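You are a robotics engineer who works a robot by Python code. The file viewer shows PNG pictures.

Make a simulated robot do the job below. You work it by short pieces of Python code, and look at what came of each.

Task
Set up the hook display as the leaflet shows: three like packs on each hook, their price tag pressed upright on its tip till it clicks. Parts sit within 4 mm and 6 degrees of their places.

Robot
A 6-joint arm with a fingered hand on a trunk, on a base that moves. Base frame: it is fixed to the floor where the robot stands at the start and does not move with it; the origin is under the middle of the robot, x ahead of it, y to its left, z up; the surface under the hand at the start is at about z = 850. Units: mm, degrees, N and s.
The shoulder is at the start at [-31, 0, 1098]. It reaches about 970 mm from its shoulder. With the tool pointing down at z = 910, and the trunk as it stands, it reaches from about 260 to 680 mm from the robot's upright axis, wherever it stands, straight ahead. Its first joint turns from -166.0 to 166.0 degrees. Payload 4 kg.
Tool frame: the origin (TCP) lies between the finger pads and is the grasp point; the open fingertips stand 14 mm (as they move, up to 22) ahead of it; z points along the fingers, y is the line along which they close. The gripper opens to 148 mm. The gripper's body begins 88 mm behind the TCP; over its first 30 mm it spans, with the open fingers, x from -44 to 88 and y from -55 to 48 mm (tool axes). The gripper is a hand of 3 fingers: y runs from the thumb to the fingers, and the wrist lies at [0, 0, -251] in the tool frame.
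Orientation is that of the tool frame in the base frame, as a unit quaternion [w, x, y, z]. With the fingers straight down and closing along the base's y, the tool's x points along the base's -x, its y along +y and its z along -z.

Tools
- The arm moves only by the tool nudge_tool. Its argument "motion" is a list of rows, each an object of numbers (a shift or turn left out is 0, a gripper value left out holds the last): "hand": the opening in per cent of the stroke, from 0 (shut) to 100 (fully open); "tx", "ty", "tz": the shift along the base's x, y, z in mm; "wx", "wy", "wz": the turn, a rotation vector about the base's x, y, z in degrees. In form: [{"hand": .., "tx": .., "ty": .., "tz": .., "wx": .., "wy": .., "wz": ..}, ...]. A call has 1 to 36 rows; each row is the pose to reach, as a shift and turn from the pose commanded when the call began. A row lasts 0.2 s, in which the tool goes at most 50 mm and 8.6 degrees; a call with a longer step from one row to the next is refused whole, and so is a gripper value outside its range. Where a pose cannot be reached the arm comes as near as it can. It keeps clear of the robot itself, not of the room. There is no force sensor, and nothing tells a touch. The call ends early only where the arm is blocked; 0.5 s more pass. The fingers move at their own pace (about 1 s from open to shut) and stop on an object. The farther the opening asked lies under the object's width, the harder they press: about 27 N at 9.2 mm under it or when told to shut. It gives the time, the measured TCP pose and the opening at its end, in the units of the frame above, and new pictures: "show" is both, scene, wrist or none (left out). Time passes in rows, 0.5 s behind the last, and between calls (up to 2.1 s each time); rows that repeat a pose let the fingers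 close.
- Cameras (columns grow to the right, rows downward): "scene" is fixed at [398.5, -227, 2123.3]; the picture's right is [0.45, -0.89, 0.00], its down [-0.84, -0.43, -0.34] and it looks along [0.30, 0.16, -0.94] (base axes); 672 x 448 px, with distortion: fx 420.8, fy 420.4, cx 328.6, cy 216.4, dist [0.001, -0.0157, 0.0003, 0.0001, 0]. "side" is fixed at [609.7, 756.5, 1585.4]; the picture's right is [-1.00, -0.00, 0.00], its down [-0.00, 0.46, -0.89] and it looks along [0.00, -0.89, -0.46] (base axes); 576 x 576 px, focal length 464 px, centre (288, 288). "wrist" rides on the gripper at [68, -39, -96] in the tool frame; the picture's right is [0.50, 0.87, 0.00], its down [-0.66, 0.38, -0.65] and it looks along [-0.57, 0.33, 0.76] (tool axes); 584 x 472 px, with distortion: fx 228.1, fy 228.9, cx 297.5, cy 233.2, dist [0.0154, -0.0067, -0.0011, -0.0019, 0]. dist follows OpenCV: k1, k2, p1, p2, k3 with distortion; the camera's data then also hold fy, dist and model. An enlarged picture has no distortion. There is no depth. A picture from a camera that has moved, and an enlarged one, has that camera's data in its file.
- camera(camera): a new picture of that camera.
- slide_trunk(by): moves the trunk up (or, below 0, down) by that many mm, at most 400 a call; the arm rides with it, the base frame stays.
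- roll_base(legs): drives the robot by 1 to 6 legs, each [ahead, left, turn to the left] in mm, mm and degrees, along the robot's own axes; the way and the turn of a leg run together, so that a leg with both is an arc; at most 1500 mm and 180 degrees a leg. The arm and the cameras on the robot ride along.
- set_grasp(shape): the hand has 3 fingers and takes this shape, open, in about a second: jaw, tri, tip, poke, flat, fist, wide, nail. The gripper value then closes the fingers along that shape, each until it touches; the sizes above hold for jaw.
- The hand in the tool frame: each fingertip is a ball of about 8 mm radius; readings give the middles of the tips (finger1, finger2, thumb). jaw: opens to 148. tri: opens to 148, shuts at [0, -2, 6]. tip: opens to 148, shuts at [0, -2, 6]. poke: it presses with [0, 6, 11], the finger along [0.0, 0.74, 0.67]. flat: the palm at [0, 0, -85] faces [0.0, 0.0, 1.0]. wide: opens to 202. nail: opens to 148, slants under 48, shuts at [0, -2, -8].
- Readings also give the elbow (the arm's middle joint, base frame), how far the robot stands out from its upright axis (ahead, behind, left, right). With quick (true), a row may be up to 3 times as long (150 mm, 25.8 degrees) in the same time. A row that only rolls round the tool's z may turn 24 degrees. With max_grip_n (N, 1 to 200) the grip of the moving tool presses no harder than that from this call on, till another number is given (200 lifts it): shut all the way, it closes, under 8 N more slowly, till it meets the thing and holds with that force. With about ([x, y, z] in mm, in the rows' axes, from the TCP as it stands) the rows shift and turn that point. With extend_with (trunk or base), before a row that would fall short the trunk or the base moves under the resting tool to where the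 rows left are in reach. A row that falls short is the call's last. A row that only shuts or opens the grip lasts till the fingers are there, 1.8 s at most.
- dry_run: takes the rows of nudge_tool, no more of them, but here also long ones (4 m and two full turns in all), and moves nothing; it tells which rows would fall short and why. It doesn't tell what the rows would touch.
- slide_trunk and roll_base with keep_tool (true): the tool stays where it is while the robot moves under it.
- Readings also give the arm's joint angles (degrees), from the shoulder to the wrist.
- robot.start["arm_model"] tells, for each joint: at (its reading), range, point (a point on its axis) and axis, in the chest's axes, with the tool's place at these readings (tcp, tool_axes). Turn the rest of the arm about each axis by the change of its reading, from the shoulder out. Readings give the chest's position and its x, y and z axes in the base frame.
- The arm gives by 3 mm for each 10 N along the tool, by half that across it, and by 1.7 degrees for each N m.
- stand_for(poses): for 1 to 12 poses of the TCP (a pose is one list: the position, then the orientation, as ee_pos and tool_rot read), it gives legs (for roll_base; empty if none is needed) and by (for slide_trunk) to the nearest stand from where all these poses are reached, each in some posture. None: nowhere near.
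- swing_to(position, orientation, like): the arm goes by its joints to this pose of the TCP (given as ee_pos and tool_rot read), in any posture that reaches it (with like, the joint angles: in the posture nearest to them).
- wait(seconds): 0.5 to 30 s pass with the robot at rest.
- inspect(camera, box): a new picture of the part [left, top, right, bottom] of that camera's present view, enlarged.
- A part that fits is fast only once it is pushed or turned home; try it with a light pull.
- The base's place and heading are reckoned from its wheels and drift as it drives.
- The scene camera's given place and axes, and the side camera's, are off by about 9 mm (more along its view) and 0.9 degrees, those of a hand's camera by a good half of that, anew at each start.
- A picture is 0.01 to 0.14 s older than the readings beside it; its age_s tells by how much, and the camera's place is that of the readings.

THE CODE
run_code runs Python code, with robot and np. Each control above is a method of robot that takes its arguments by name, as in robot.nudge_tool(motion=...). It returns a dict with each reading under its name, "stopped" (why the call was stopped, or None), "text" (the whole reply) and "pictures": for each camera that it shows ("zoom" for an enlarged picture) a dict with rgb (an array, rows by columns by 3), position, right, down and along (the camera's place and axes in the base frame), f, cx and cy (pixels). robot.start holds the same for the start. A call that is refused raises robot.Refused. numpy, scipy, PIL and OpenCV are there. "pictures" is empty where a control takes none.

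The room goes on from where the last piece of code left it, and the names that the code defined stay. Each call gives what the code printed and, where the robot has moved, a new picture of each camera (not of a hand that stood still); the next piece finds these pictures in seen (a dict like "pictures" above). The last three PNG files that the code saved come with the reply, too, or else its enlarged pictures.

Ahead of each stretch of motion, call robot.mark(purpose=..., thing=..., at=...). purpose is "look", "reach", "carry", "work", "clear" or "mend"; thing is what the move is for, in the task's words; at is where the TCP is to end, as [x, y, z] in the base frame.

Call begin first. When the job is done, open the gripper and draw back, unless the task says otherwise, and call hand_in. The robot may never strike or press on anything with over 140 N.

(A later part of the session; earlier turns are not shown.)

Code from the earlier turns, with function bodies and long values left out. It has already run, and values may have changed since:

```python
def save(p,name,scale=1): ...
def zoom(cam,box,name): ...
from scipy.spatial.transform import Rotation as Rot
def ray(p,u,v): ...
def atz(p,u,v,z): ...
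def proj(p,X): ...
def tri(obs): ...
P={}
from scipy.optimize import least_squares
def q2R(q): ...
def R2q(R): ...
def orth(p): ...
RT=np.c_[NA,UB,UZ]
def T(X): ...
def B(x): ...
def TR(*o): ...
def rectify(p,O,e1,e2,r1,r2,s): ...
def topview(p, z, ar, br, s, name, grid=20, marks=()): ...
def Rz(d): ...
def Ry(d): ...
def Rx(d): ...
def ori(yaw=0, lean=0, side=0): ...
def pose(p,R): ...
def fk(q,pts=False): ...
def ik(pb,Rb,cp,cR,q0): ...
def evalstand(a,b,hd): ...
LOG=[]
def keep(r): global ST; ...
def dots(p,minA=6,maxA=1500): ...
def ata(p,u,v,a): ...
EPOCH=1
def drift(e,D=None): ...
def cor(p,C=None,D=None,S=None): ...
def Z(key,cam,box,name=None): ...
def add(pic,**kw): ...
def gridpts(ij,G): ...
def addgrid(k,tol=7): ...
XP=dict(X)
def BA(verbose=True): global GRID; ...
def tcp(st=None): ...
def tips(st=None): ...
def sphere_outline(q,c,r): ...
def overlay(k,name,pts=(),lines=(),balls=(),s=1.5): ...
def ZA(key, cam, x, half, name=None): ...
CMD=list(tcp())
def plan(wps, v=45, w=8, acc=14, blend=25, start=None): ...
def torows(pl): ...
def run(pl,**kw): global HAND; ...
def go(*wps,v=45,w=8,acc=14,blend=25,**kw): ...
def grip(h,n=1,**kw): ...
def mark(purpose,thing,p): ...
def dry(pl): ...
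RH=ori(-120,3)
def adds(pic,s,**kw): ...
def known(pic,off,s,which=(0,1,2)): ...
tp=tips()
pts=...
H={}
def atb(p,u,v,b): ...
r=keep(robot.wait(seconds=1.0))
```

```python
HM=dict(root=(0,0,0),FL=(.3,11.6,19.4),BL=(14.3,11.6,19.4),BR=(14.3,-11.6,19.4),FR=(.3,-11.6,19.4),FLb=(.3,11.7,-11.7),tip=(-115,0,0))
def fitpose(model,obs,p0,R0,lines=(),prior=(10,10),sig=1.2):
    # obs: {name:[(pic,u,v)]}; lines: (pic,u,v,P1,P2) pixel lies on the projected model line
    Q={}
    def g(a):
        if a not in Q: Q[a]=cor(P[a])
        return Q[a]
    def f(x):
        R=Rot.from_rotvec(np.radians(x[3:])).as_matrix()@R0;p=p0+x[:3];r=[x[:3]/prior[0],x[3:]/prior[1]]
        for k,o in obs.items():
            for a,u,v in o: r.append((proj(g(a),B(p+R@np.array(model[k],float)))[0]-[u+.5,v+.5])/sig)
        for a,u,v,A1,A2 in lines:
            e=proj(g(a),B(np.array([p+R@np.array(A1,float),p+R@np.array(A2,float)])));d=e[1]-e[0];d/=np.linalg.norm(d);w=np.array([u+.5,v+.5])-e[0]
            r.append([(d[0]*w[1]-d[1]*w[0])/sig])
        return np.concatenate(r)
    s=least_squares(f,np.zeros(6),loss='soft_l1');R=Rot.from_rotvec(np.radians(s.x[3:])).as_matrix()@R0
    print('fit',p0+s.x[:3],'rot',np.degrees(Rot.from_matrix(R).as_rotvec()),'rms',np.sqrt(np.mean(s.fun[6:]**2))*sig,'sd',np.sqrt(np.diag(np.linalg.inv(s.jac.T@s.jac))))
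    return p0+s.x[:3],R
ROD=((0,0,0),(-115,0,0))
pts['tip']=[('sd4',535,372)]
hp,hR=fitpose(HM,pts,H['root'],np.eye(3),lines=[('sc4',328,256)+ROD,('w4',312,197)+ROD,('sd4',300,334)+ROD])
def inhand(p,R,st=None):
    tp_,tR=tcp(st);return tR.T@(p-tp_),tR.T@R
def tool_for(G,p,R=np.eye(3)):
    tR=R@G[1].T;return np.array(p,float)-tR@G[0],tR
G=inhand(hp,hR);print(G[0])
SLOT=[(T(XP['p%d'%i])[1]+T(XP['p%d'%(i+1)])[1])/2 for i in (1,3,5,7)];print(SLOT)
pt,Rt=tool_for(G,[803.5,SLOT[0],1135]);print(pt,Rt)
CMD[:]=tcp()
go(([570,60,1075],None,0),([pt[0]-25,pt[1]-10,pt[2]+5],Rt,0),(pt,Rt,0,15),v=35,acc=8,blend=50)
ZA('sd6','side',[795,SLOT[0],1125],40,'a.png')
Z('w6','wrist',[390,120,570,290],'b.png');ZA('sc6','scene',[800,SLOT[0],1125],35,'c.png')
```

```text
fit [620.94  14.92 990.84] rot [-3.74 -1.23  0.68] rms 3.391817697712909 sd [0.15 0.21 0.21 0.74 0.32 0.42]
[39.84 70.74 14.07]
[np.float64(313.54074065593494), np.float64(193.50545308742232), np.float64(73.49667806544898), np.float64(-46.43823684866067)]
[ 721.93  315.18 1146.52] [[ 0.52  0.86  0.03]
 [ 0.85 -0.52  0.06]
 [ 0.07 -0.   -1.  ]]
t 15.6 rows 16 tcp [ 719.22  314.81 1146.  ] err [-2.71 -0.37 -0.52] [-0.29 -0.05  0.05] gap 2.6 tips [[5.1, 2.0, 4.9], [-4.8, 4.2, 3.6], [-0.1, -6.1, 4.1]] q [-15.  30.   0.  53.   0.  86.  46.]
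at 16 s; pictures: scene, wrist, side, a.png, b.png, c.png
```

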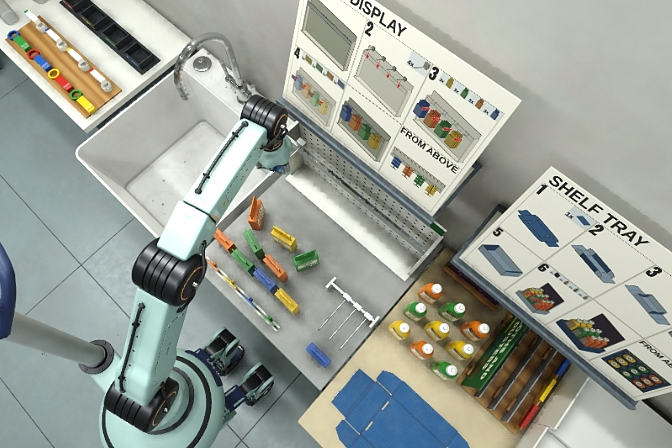

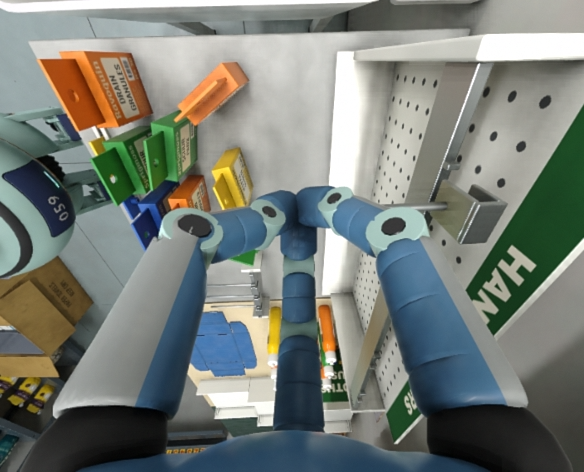

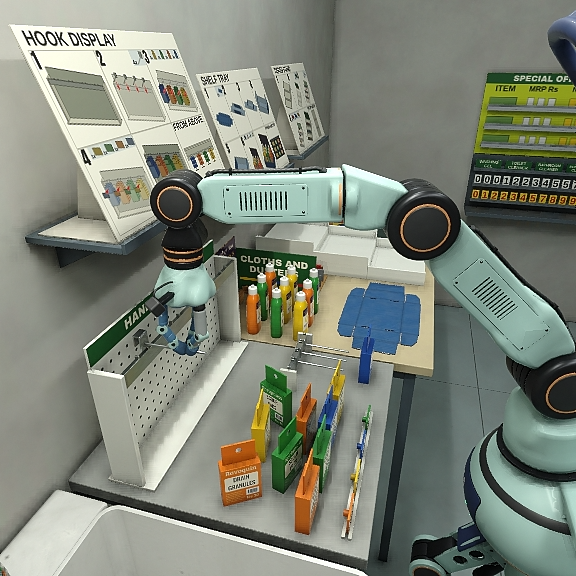

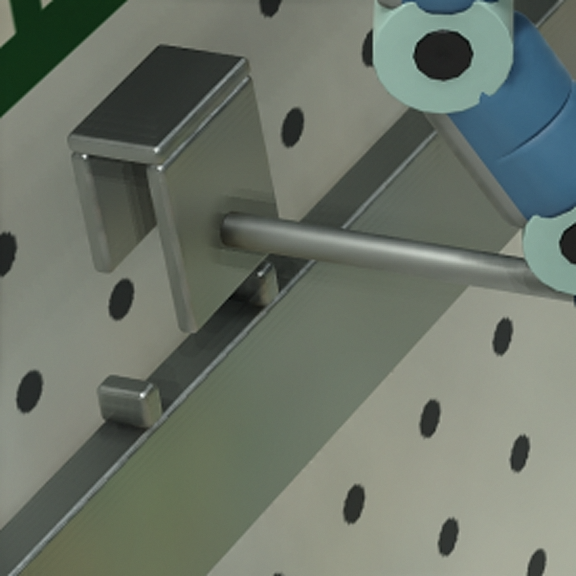

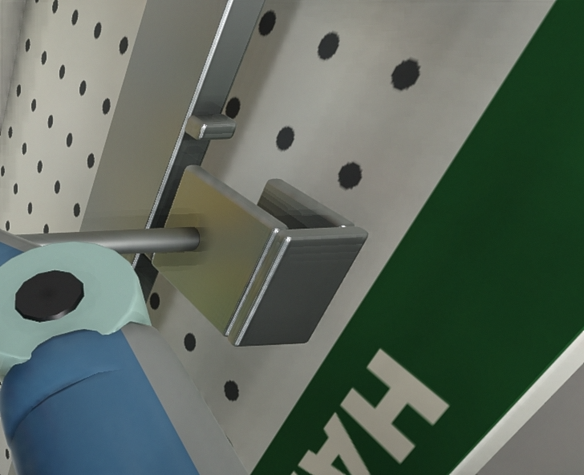

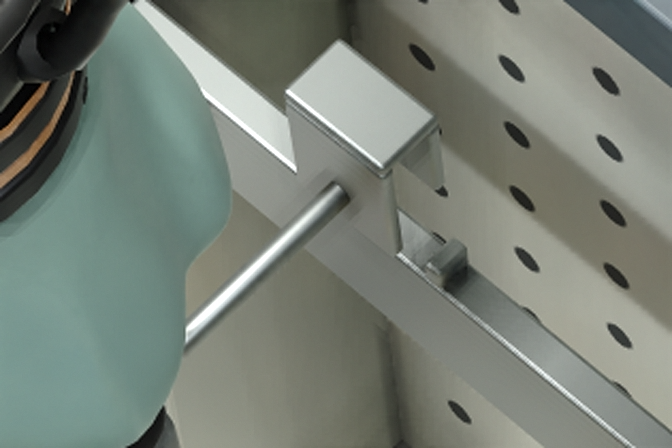

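```python
def shotfix(keys,tol=7):
    # refine this wrist shot's pose on the pegboard dots
    for k in keys: addgrid(k,tol)
Z('w6b','wrist',[370,40,584,260])
for k in ['sd6','w6','w6b','sc6']:
    try: addgrid(k)
    except Exception as e: print(k,e)
add('sd6',p1=(127,381));add('w6',p1=(219,130));add('sc6',p2=(447,255))
BA(False)
obs=dict(root=[('sd6',225,229),('w6',197,239),('sc6',340,192)],FL=[('sd6',160,151),('w6',288,238),('sc6',288,92)],BL=[('sd6',70,139),('w6',367,233),('sc6',339,41)],BR=[('sd6',161,45),('w6',309,342),('sc6',436,118)],FR=[('sd6',247,59),('w6',236,345),('sc6',385,169)],FLb=[('sd6',191,331),('w6',190,167)])
for k,o in obs.items(): print(k,*TR(*o))
hp,hR=fitpose(HM,obs,np.array([801,313,1134.]),np.eye(3),lines=[('sc6',190,339)+ROD,('w6',50,241)+ROD,('sd6',520,273)+ROD])
for i in range(1,9): print(i,T(XP['p%d'%i]))
print('pin1 corners',TR(('sd6',143,392),('w6',203,123)),'base front',TR(('sd6',148,428),('w6',189,121)))
print(tcp(),inhand(hp,hR)[0])
```

```text
sd6 9 [-0.04 -0.21]
w6 17 [0.82 2.64]
w6b 21 [-0.04  2.43]
sc6 11 [ 0.14 -0.24]
rms 0.7993162028631892
scene [ 3.76 -2.92 -2.56  0.38  0.02 -0.09] [1.25 1.43 1.42 0.04 0.04 0.04]
side [ 4.61 -0.95 -3.28 -0.16  0.06 -0.06] [1.24 0.88 1.86 0.03 0.04 0.03]
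wrist [-0.97  1.75  6.46 -0.34  0.15 -0.34] [0.66 0.64 0.77 0.07 0.1  0.1 ]
drift {0: array([0., 0., 0.]), 1: array([ 0.29, -1.06, -0.02])} {0: array([0., 0., 0.]), 1: array([1.08, 1.37, 0.11])} grid [864.18 -91.04 874.8   24.98  24.81   0.01] [1.02 1.22 0.74 0.03 0.04 0.04]
w0 [ 0.03  0.1  -0.03  0.06 -0.01  0.01]
w1 [ 0.36 -0.21  0.19 -0.07 -0.08  0.06]
w2 [-0.12  0.1   0.15 -0.    0.01 -0.02]
w7 [-0.63  0.71 -0.82 -0.02  0.13 -0.09]
root [ 803.02  313.69 1133.37] [0.23 0.52 0.67]
FL [ 803.37  325.1  1153.2 ] [0.23 0.34 0.13]
BL [ 816.68  325.57 1153.12] [0.05 0.24 0.2 ]
BR [ 816.88  302.52 1154.04] [0.13 0.52 0.41]
FR [ 803.69  302.16 1153.72] [0.15 0.29 0.19]
FLb [ 803.39  324.86 1123.69] [0.03 0.03]
fit [ 803.17  313.5  1134.1 ] rot [-0.83 -0.87  1.14] rms 3.066202595606133 sd [0.11 0.15 0.13 0.45 0.24 0.27]
1 [ 812.44  328.72 1115.02]
2 [ 812.35  298.43 1114.91]
3 [ 812.23  208.63 1114.63]
4 [ 812.36  178.36 1114.66]
5 [ 812.33   88.64 1114.75]
6 [ 812.3    58.35 1114.73]
7 [ 812.26  -31.3  1114.79]
8 [ 812.3   -61.59 1114.74]
pin1 corners (array([ 807.59,  331.5 , 1117.11]), array([0.22, 0.22])) base front (array([ 810.08,  328.73, 1108.74]), array([0.07, 0.07]))
(array([ 718.21,  315.82, 1146.  ]), array([[ 0.51,  0.86,  0.03],
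       [ 0.86, -0.51,  0.06],
       [ 0.07, -0.  , -1.  ]])) [40.8  74.08 14.59]
at 16 s; pictures: 111_zoom.png
```

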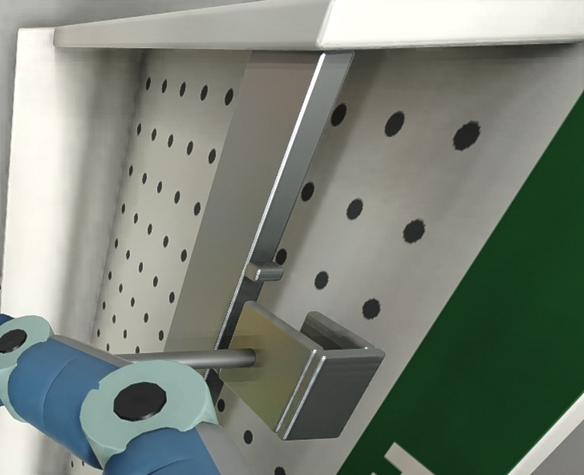

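```python
HM=dict(root=(0,0,0),FL=(.4,11.5,19.9),BL=(13.7,11.5,19.9),BR=(13.7,-11.5,19.9),FR=(.4,-11.5,19.9),FLb=(.3,11.5,-9.7),tip=(-115,0,0))
hp,hR=fitpose(HM,obs,np.array([801,313,1134.]),np.eye(3),lines=[('sc6',190,339)+ROD,('w6',50,241)+ROD,('sd6',520,273)+ROD])
def inhand(p,R): return CMD[1].T@(p-CMD[0]),CMD[1].T@R
G=inhand(hp,hR);print(G[0])
b=313.6
go(tool_for(G,[804.2,b,1118]),tool_for(G,[805.4,b,1112]),tool_for(G,[805.4,b,1100]),v=7,blend=2)
ZA('sd7','side',[800,b,1110],30,'a.png')
Z('w7','wrist',[390,120,570,290],'b.png');ZA('sc7','scene',[802,b,1110],30,'c.png')
```

```text
fit [ 803.17  313.52 1133.58] rot [-0.67 -0.25  1.04] rms 1.9144615252002215 sd [0.11 0.12 0.11 0.38 0.27 0.27]
[39.56 70.48 15.47]
t 16.9 rows 5 tcp [ 721.24  316.87 1114.2 ] err [-3.02  0.3   0.88] [-0.02 -0.    0.51] gap 2.6 tips [[5.1, 2.0, 4.9], [-5.0, 3.6, 4.4], [-0.1, -6.1, 4.1]] q [-14.  30.   0.  58.   2.  81.  46.]
at 17 s; pictures: scene, wrist, side, a.png, b.png, c.png
```

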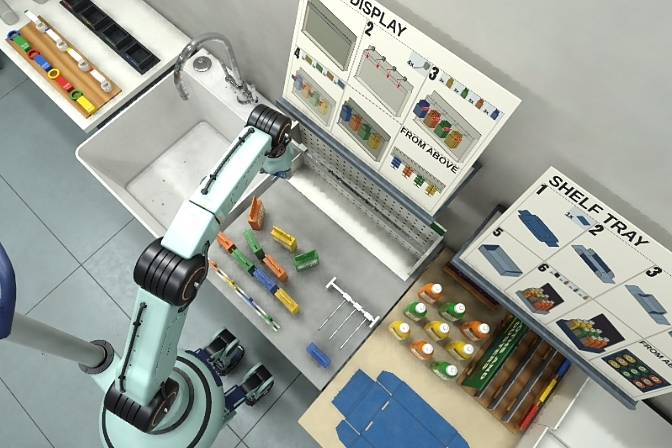

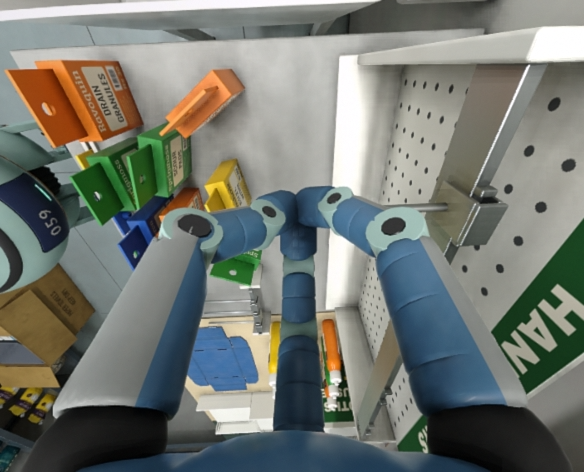

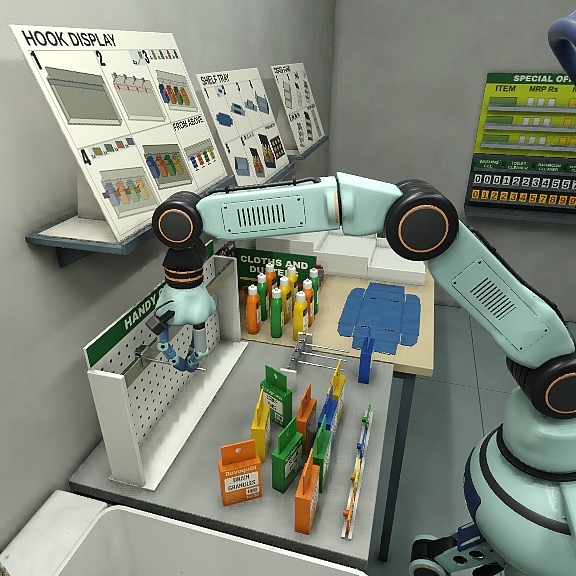

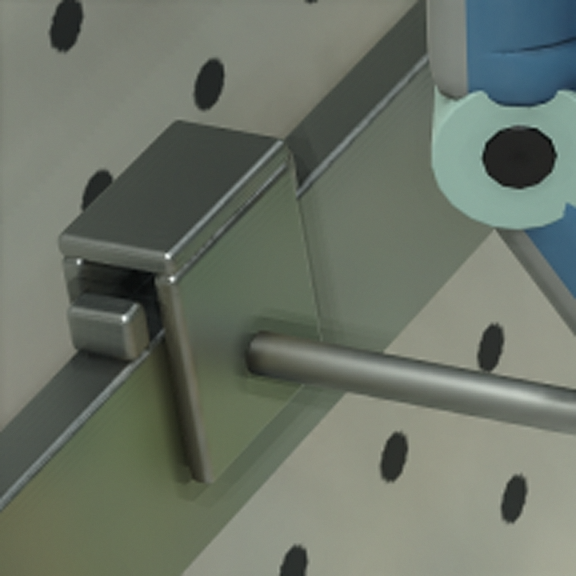

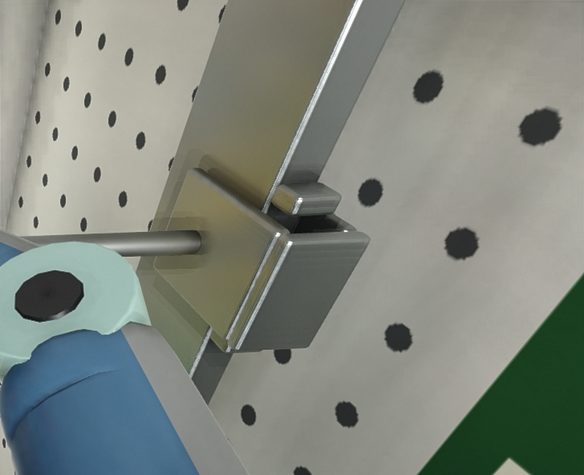

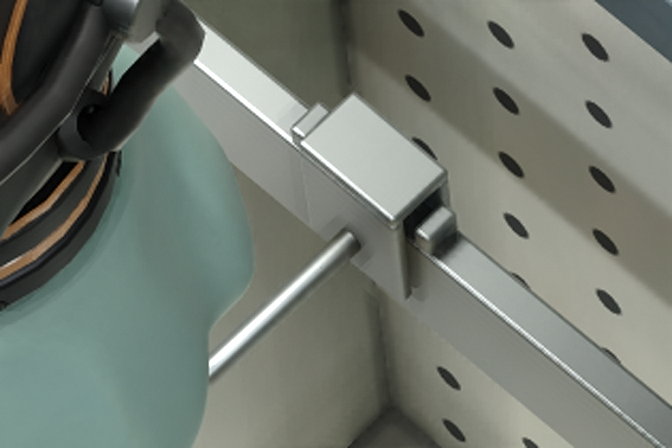

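```python
obs=dict(root=[('sd7',255,354),('sc7',352,239)],FL=[('sd7',168,255),('sc7',302,142)],BL=[('sd7',61,241),('sc7',353,94)],BR=[('sd7',179,122),('sc7',445,171)],FR=[('sd7',286,141),('sc7',393,219)],FLb=[('sd7',210,482)])
hp,hR=fitpose(HM,obs,np.array([805,313,1100.]),np.eye(3),lines=[('sc7',215,368)+ROD,('sd7',570,407)+ROD])
print('pin1',atz(cor(P['sc7']),311,118,1115)@RT,'pin2',atz(cor(P['sc7']),436,221,1115)@RT)
d=np.array([0,313.55-hp[1],1090.5-hp[2]]);print(d)
if abs(d[1])<1.5:
    go((CMD[0]+[0,d[1],d[2]*.3],None),(CMD[0]+d,None),v=4,blend=1)
    ZA('sd8','side',[800,b,1105],30,'a.png');Z('w8','wrist',[390,120,570,290],'b.png');ZA('sc8','scene',[802,b,1105],30,'c.png')
```

```text
fit [ 805.4   313.42 1100.56] rot [-0.15  0.11 -0.52] rms 1.7673709086065654 sd [0.12 0.16 0.13 0.54 0.31 0.35]
pin1 [ 812.54  329.43 1115.  ] pin2 [ 812.57  298.7  1115.  ]
[  0.     0.13 -10.06]
t 17.8 rows 3 tcp [ 722.63  316.74 1104.2 ] err [-1.63  0.03  0.94] [-0.02 -0.    0.51] gap 2.6 tips [[5.1, 2.0, 4.9], [-4.9, 4.0, 4.0], [-0.1, -6.1, 4.1]] q [-14.  30.   0.  60.   2.  79.  46.]
at 18 s; pictures: scene, wrist, side, a.png, b.png, c.png
```

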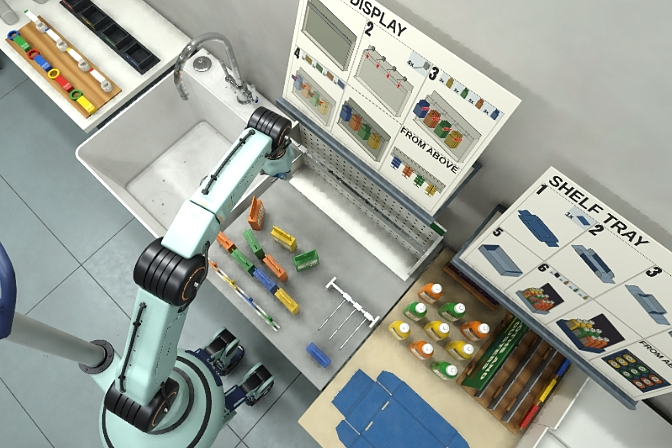

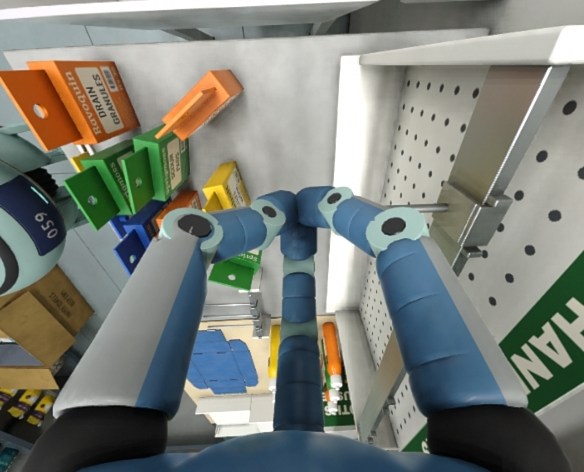

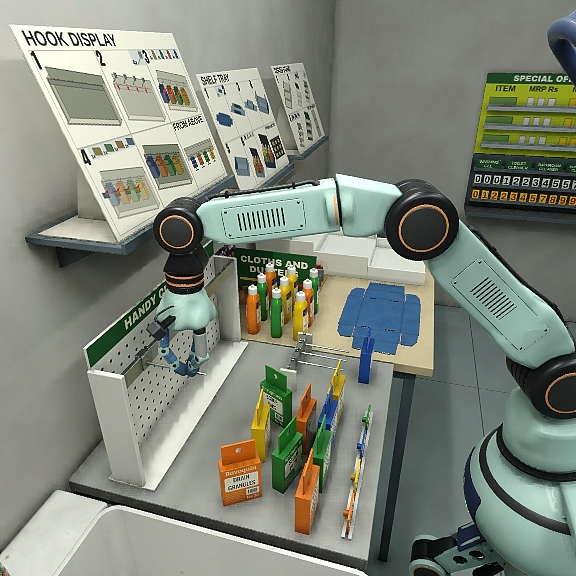

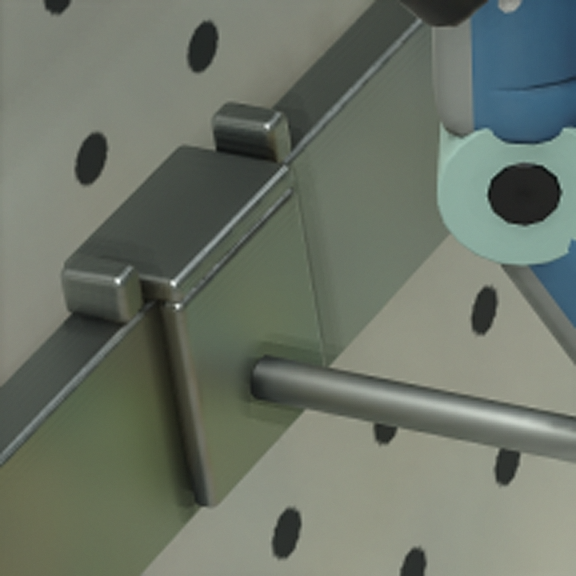

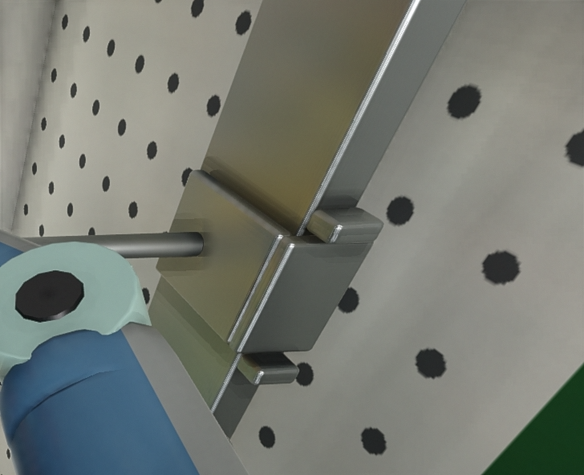

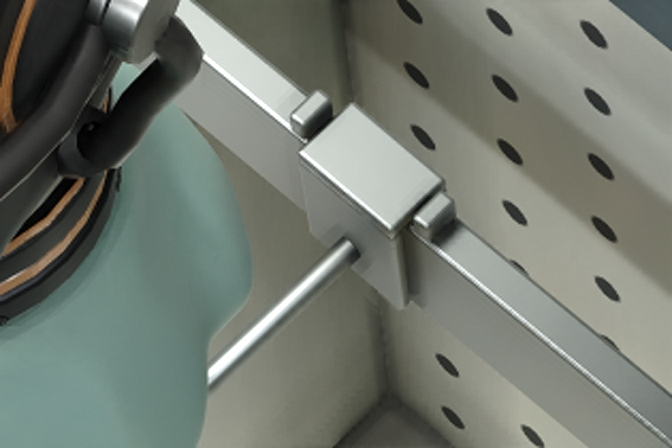

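```python
CMD[0]=CMD[0]+[-2.2,.2,.7]
mark('clear','hook',CMD[0]+[0,0,40])
grip(18,n=2)
p0=CMD[0].copy()
RB=[13.6,-26.2,-66.2,-105.9]
mark('reach','hook',[530,RB[1]+1.7,896])
go((p0+[-3,0,35],None,18,20),([640,200,1120],RH,18),([534,RB[1]+5,1040],RH,17),([530,RB[1]+1.7,950],RH,17),([530,RB[1]+1.7,896],RH,17,18),blend=40)
tp=tips();bl=[(t,8) for t in tp]
ZA('sd9','side',[750,313,1095],70,'a.png')
Z('w9','wrist',[220,130,540,330]);overlay('w9','b.png',pts=list(tp)+[T(XP['tip%d'%i]) for i in range(2,5)]+[T(XP['root%d'%i]) for i in range(2,5)],balls=bl)
ZA('sc9','scene',[750,313,1095],55,'c.png')
```

```text
t 19.0 rows 2 tcp [ 722.12  316.7  1104.3 ] err [ 0.06 -0.21  0.34] [-0.02 -0.    0.51] gap 26.2 tips [[17.7, 9.9, 5.5], [-18.8, 11.6, 6.1], [0.5, -20.3, 5.8]] q [-14.  30.   0.  60.   2.  79.  46.]
t 23.0 rows 18 tcp [529.43 -24.7  893.5 ] err [-0.57 -0.2  -2.5 ] [-0.13  0.16  0.4 ] gap 26.1 tips [[17.7, 9.9, 5.5], [-17.6, 11.7, 6.1], [0.5, -20.3, 5.8]] q [ 25.  20.   0. 118.   9.  32.  -3.]
at 23 s; pictures: scene, wrist, side, a.png, b.png, c.png
```

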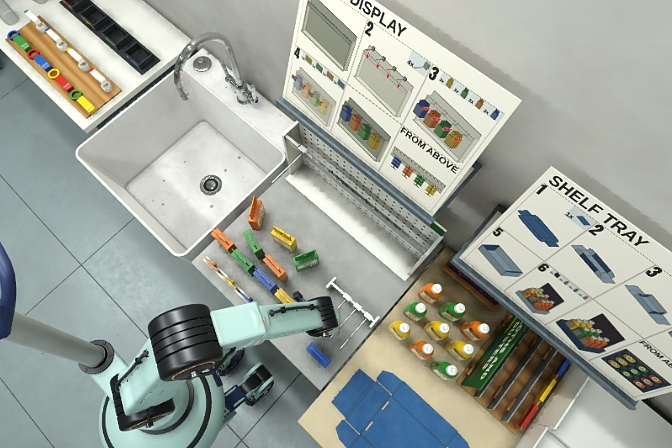

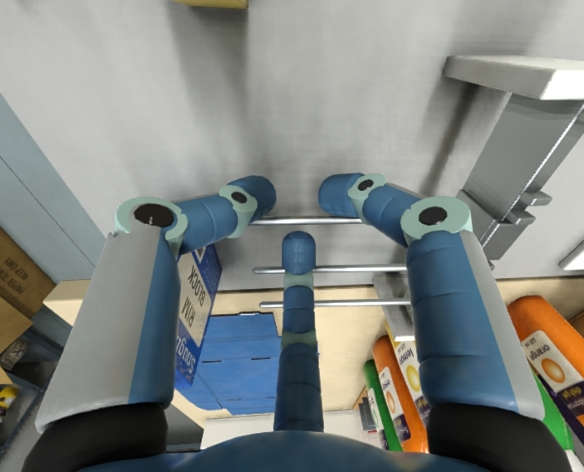

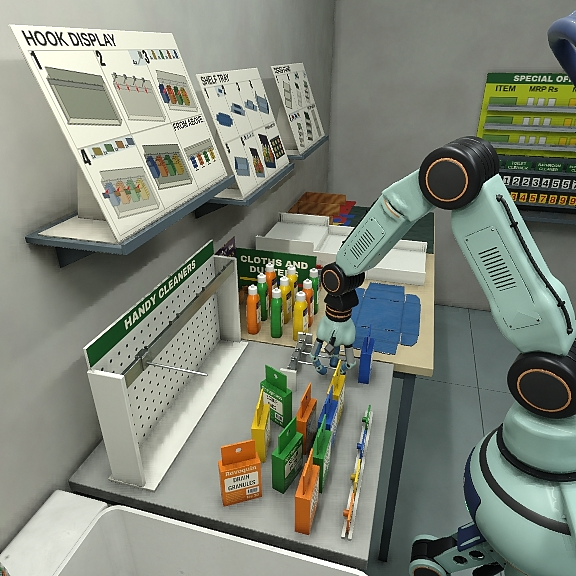

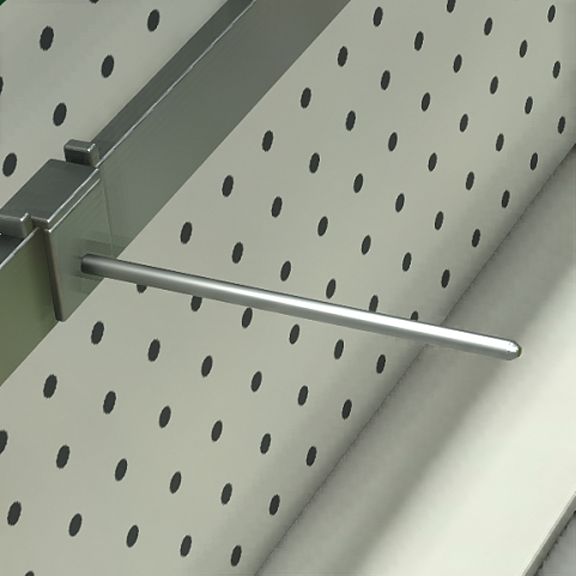

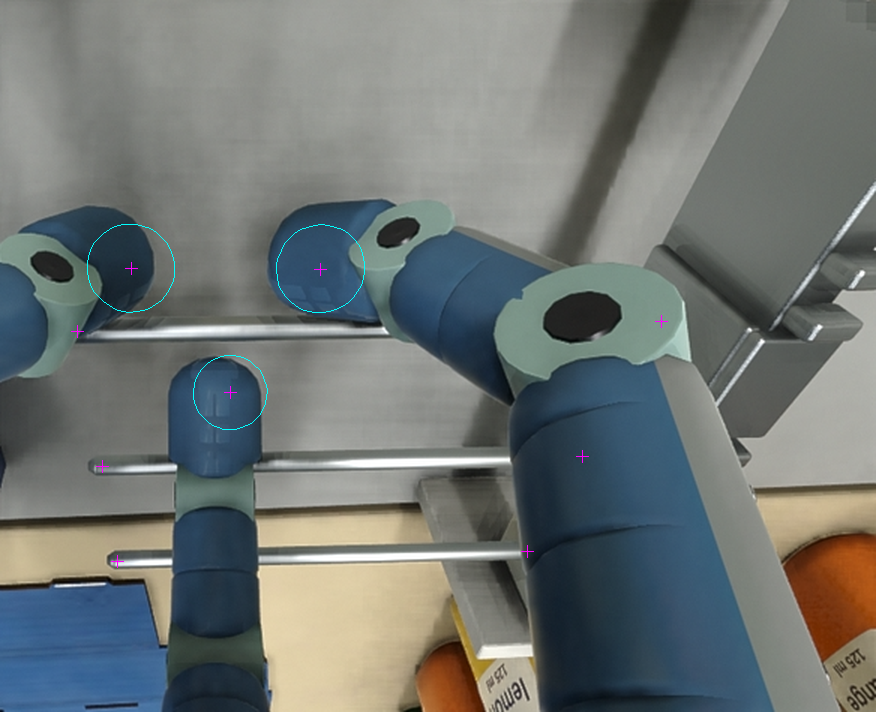

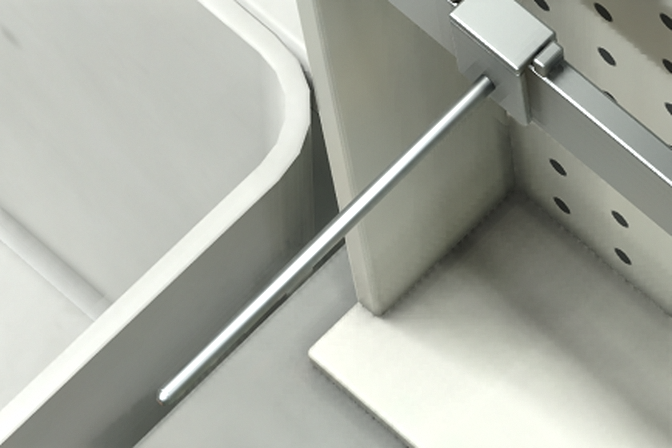

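```python
for k in ['w0','w1','w2','w3','w4','w5','w6','w7','w8','w9']:
    p=P[k];n=int(p['shot'][1:]);st=robot.start if n==0 else LOG[n-1];R=q2R(st['tool_rot'])
    print(k,R.T@(np.array(p['position'])-st['ee_pos']),(orth(p)@R).ravel()*100)
print('hook1 tip',TR(('sd9',517,350),('sc9',163,397)),'root',TR(('sd9',85,264),('sc9',487,84)))
```

```text
w0 [ 68.01 -41.4  -95.04] [ 50.01  86.6    0.02 -65.58  37.89 -65.3  -56.55  32.65  75.74]
w1 [ 66.64 -39.6  -97.14] [ 50.02  86.59   0.06 -65.53  37.9  -65.34 -56.6   32.65  75.7 ]
w2 [ 66.77 -37.01 -96.81] [ 49.94  86.64   0.12 -65.46  37.82 -65.46 -56.76  32.61  75.6 ]
w3 [ 67.23 -37.78 -95.22] [ 50.18  86.5   -0.05 -65.56  37.99 -65.25 -56.43  32.78  75.77]
w4 [ 64.74 -40.45 -96.42] [ 50.12  86.54  -0.02 -65.52  37.93 -65.33 -56.53  32.76  75.71]
w5 [ 64.97 -40.55 -96.27] [ 49.93  86.64  -0.18 -65.5   37.61 -65.54 -56.71  32.84  75.53]
w6 [ 67.97 -37.14 -96.61] [ 50.15  86.52  -0.05 -65.5   37.93 -65.35 -56.52  32.81  75.69]
w7 [ 67.46 -38.37 -94.25] [ 49.86  86.68  -0.05 -65.63  37.71 -65.35 -56.63  32.62  75.69]
w8 [ 66.34 -39.75 -95.12] [ 49.85  86.69  -0.06 -65.67  37.73 -65.3  -56.58  32.59  75.74]
w9 [ 66.36 -39.94 -97.06] [ 50.06  86.56   0.01 -65.51  37.9  -65.36 -56.59  32.72  75.68]
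hook1 tip (array([ 689.64,  313.74, 1089.43]), array([0.06, 0.06])) root (array([ 804.85,  313.83, 1091.5 ]), array([0.56, 0.56]))
at 23 s; pictures: none, as the robot has not moved
```

```python
grip(0,max_grip_n=20)
mark('carry','hook',[724,196,1104])
go(([530,RB[1]+1.7,925],RH,0,12),([570,RB[1]+35,1040],RH,0,30),acc=10)
ZA('sd10','side',CMD[0]+[30,0,5],72,'a.png')
Z('w10','wrist',[390,120,570,290],'b.png');ZA('sc10','scene',CMD[0]+[75,0,0],35,'c.png')
```

```text
t 24.1 rows 1 tcp [529.43 -24.7  893.7 ] err [-0.57 -0.2  -2.3 ] [-0.12  0.16  0.29] gap 0.4 tips [[9.3, 5.1, 5.6], [-9.6, 5.1, 5.7], [0.7, -9.3, 7.3]] q [ 25.  20.   0. 118.   9.  32.  -3.]
t 26.4 rows 9 tcp [ 567.61    8.7  1041.1 ] err [-2.39 -0.1   1.1 ] [-0.12  0.16  0.29] gap 0.0 tips [[5.2, 3.6, 5.2], [-6.8, 3.2, 5.6], [0.4, -5.0, 4.7]] q [ 20.   9.   0. 105.   5.  55.   7.]
at 26 s; pictures: scene, wrist, side, a.png, b.png, c.png
```

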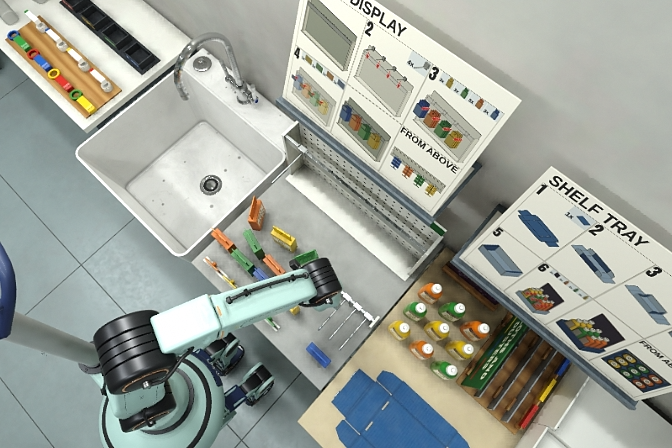

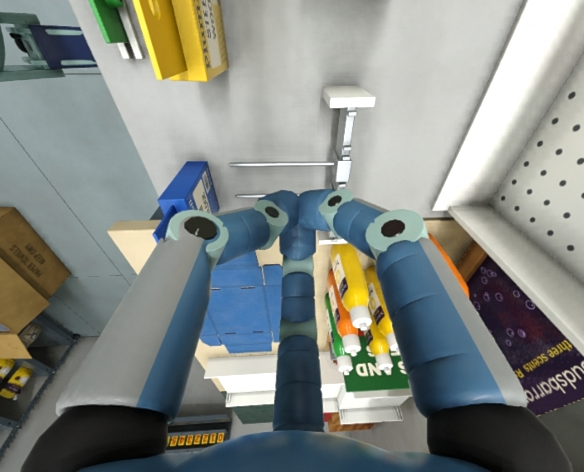

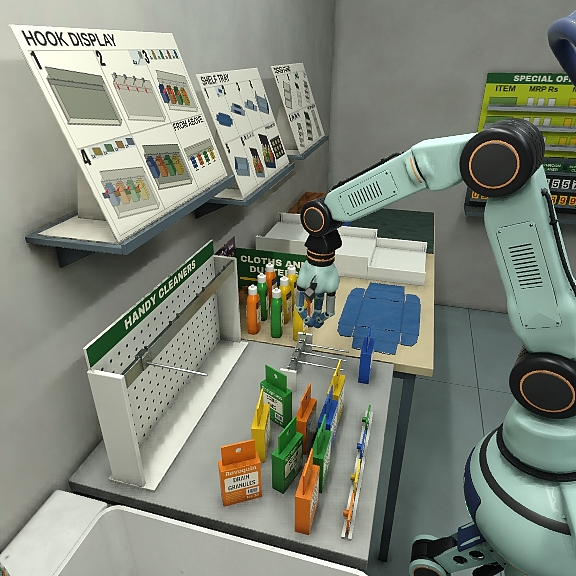

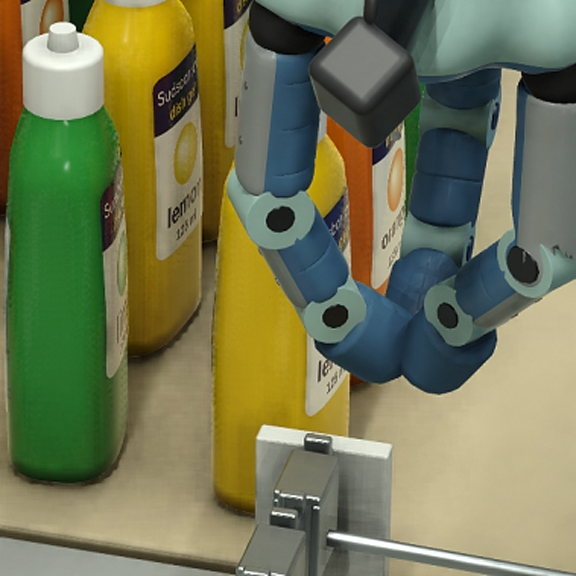

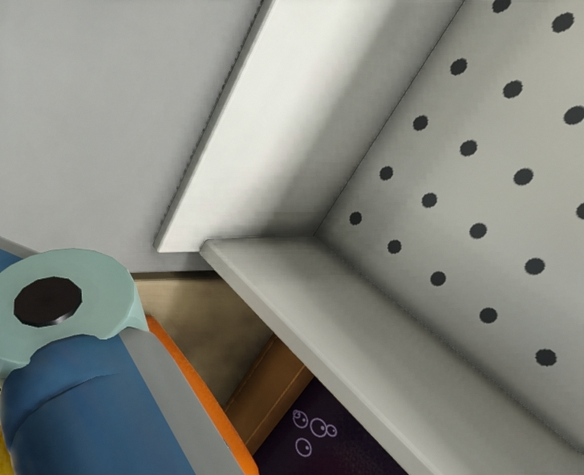

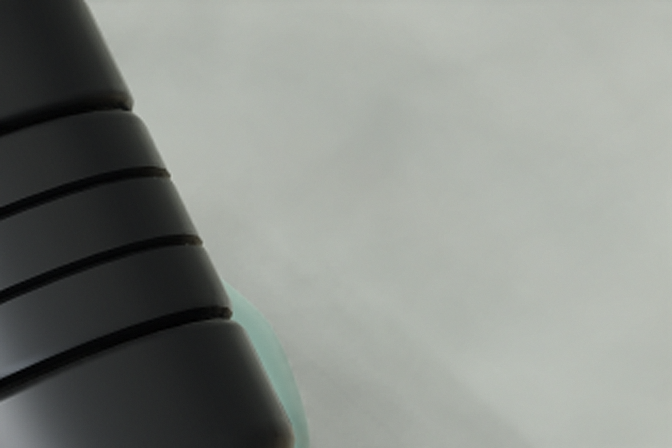

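```python
Z('sd11','side',[275,325,355,400]);overlay('sd11','a.png',pts=[T(XP['tip%d'%i]) for i in range(2,5)]+[T(XP['root%d'%i]) for i in range(2,5)])
Z('w11','wrist',[215,70,395,215]);overlay('w11','b.png',pts=[T(XP['tip%d'%i]) for i in range(2,5)]+[T(XP['root%d'%i]) for i in range(2,5)])
Z('sc11','scene',[305,275,390,350]);overlay('sc11','c.png',pts=[T(XP['tip%d'%i]) for i in range(2,5)]+[T(XP['root%d'%i]) for i in range(2,5)])
```

```text
at 26 s; pictures: a.png, b.png, c.png
```

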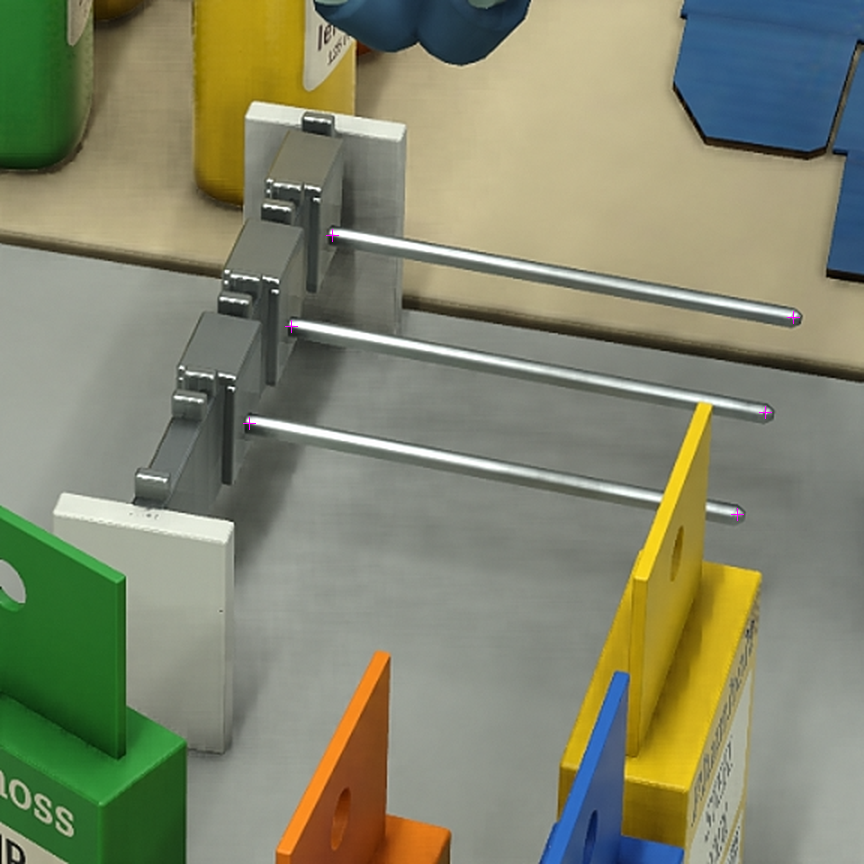

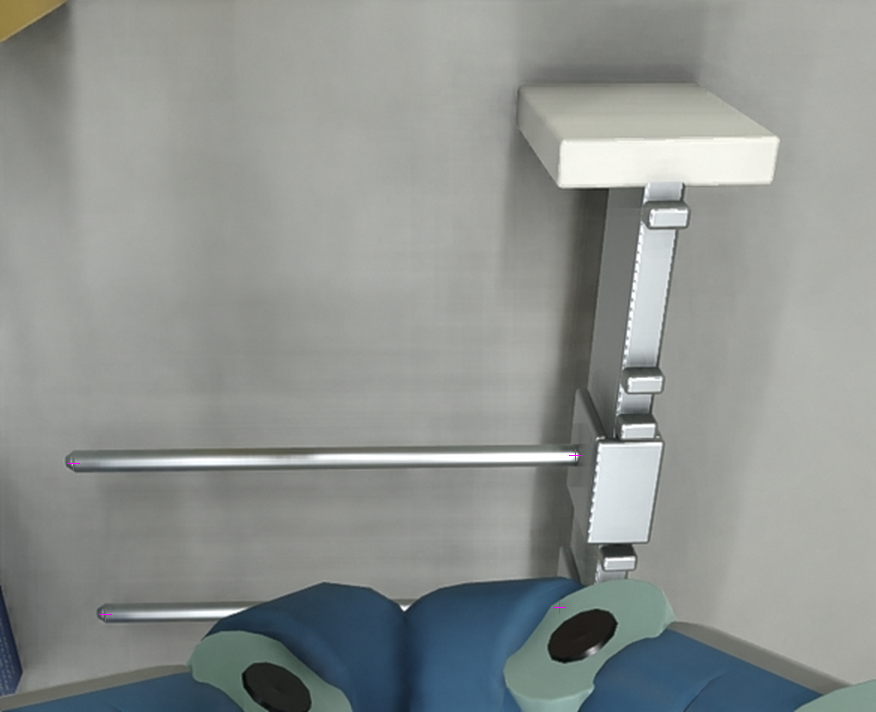

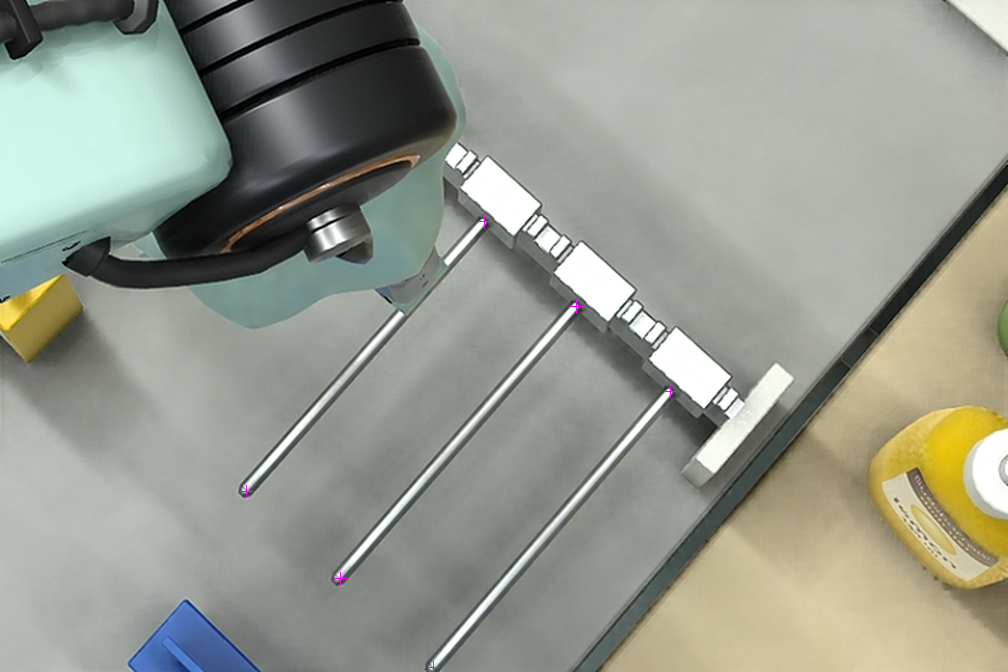

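```python
MOUNT=np.array([67.5,-39.2,-96.])
ERR=[]
def fused():
    w=robot.camera(camera='wrist')['pictures']['wrist'];Rd,td=drift(EPOCH);p,R=tcp()
    pc=T(Rd@np.array(w['position'])+td)-R@MOUNT
    ERR.append(np.r_[p-CMD[0],pc-CMD[0]]);print('read-CMD',p-CMD[0],'cam-CMD',pc-CMD[0]);return (p+pc)/2
fused()
mark('mend','hook',[530,RB[1]+1.7,899])
go(([533,RB[1]+3,960],RH,17),([531,RB[1]+1.7,899],RH,17,18),blend=30)
fused()
grip(0,n=3,max_grip_n=20)
tp=tips();bl=[(t,8) for t in tp];PP=[T(XP['tip%d'%i]) for i in range(2,5)]+[T(XP['root%d'%i]) for i in range(2,5)]
ZA('sd12','side',[560,-26,895],70);overlay('sd12','a.png',pts=PP)
Z('w12','wrist',[220,130,540,330]);overlay('w12','b.png',pts=PP)
ZA('sc12','scene',[540,-40,890],50);overlay('sc12','c.png',pts=PP)
```

```text
read-CMD [-2.39 -0.1   1.1 ] cam-CMD [-1.34  0.16  1.1 ]
t 28.4 rows 8 tcp [530.99 -23.96 897.4 ] err [-0.01  0.54 -1.6 ] [-0.13  0.16  0.4 ] gap 24.4 tips [[18.4, 9.5, 5.8], [-17.6, 9.9, 6.1], [0.5, -20.1, 6.0]] q [ 25.  20.   0. 117.   9.  32.  -2.]
read-CMD [-0.01  0.54 -1.6 ] cam-CMD [ 0.72  0.26 -1.  ]
t 30.1 rows 3 tcp [531.29 -23.15 896.8 ] err [ 0.29  1.35 -2.2 ] [-0.13  0.16  0.4 ] gap 2.4 tips [[5.2, 2.9, 5.6], [-9.3, 5.1, 5.4], [-0.1, -5.8, 4.3]] q [ 25.  20.   0. 117.   9.  32.  -2.]
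at 30 s; pictures: scene, wrist, side, a.png, b.png, c.png
```

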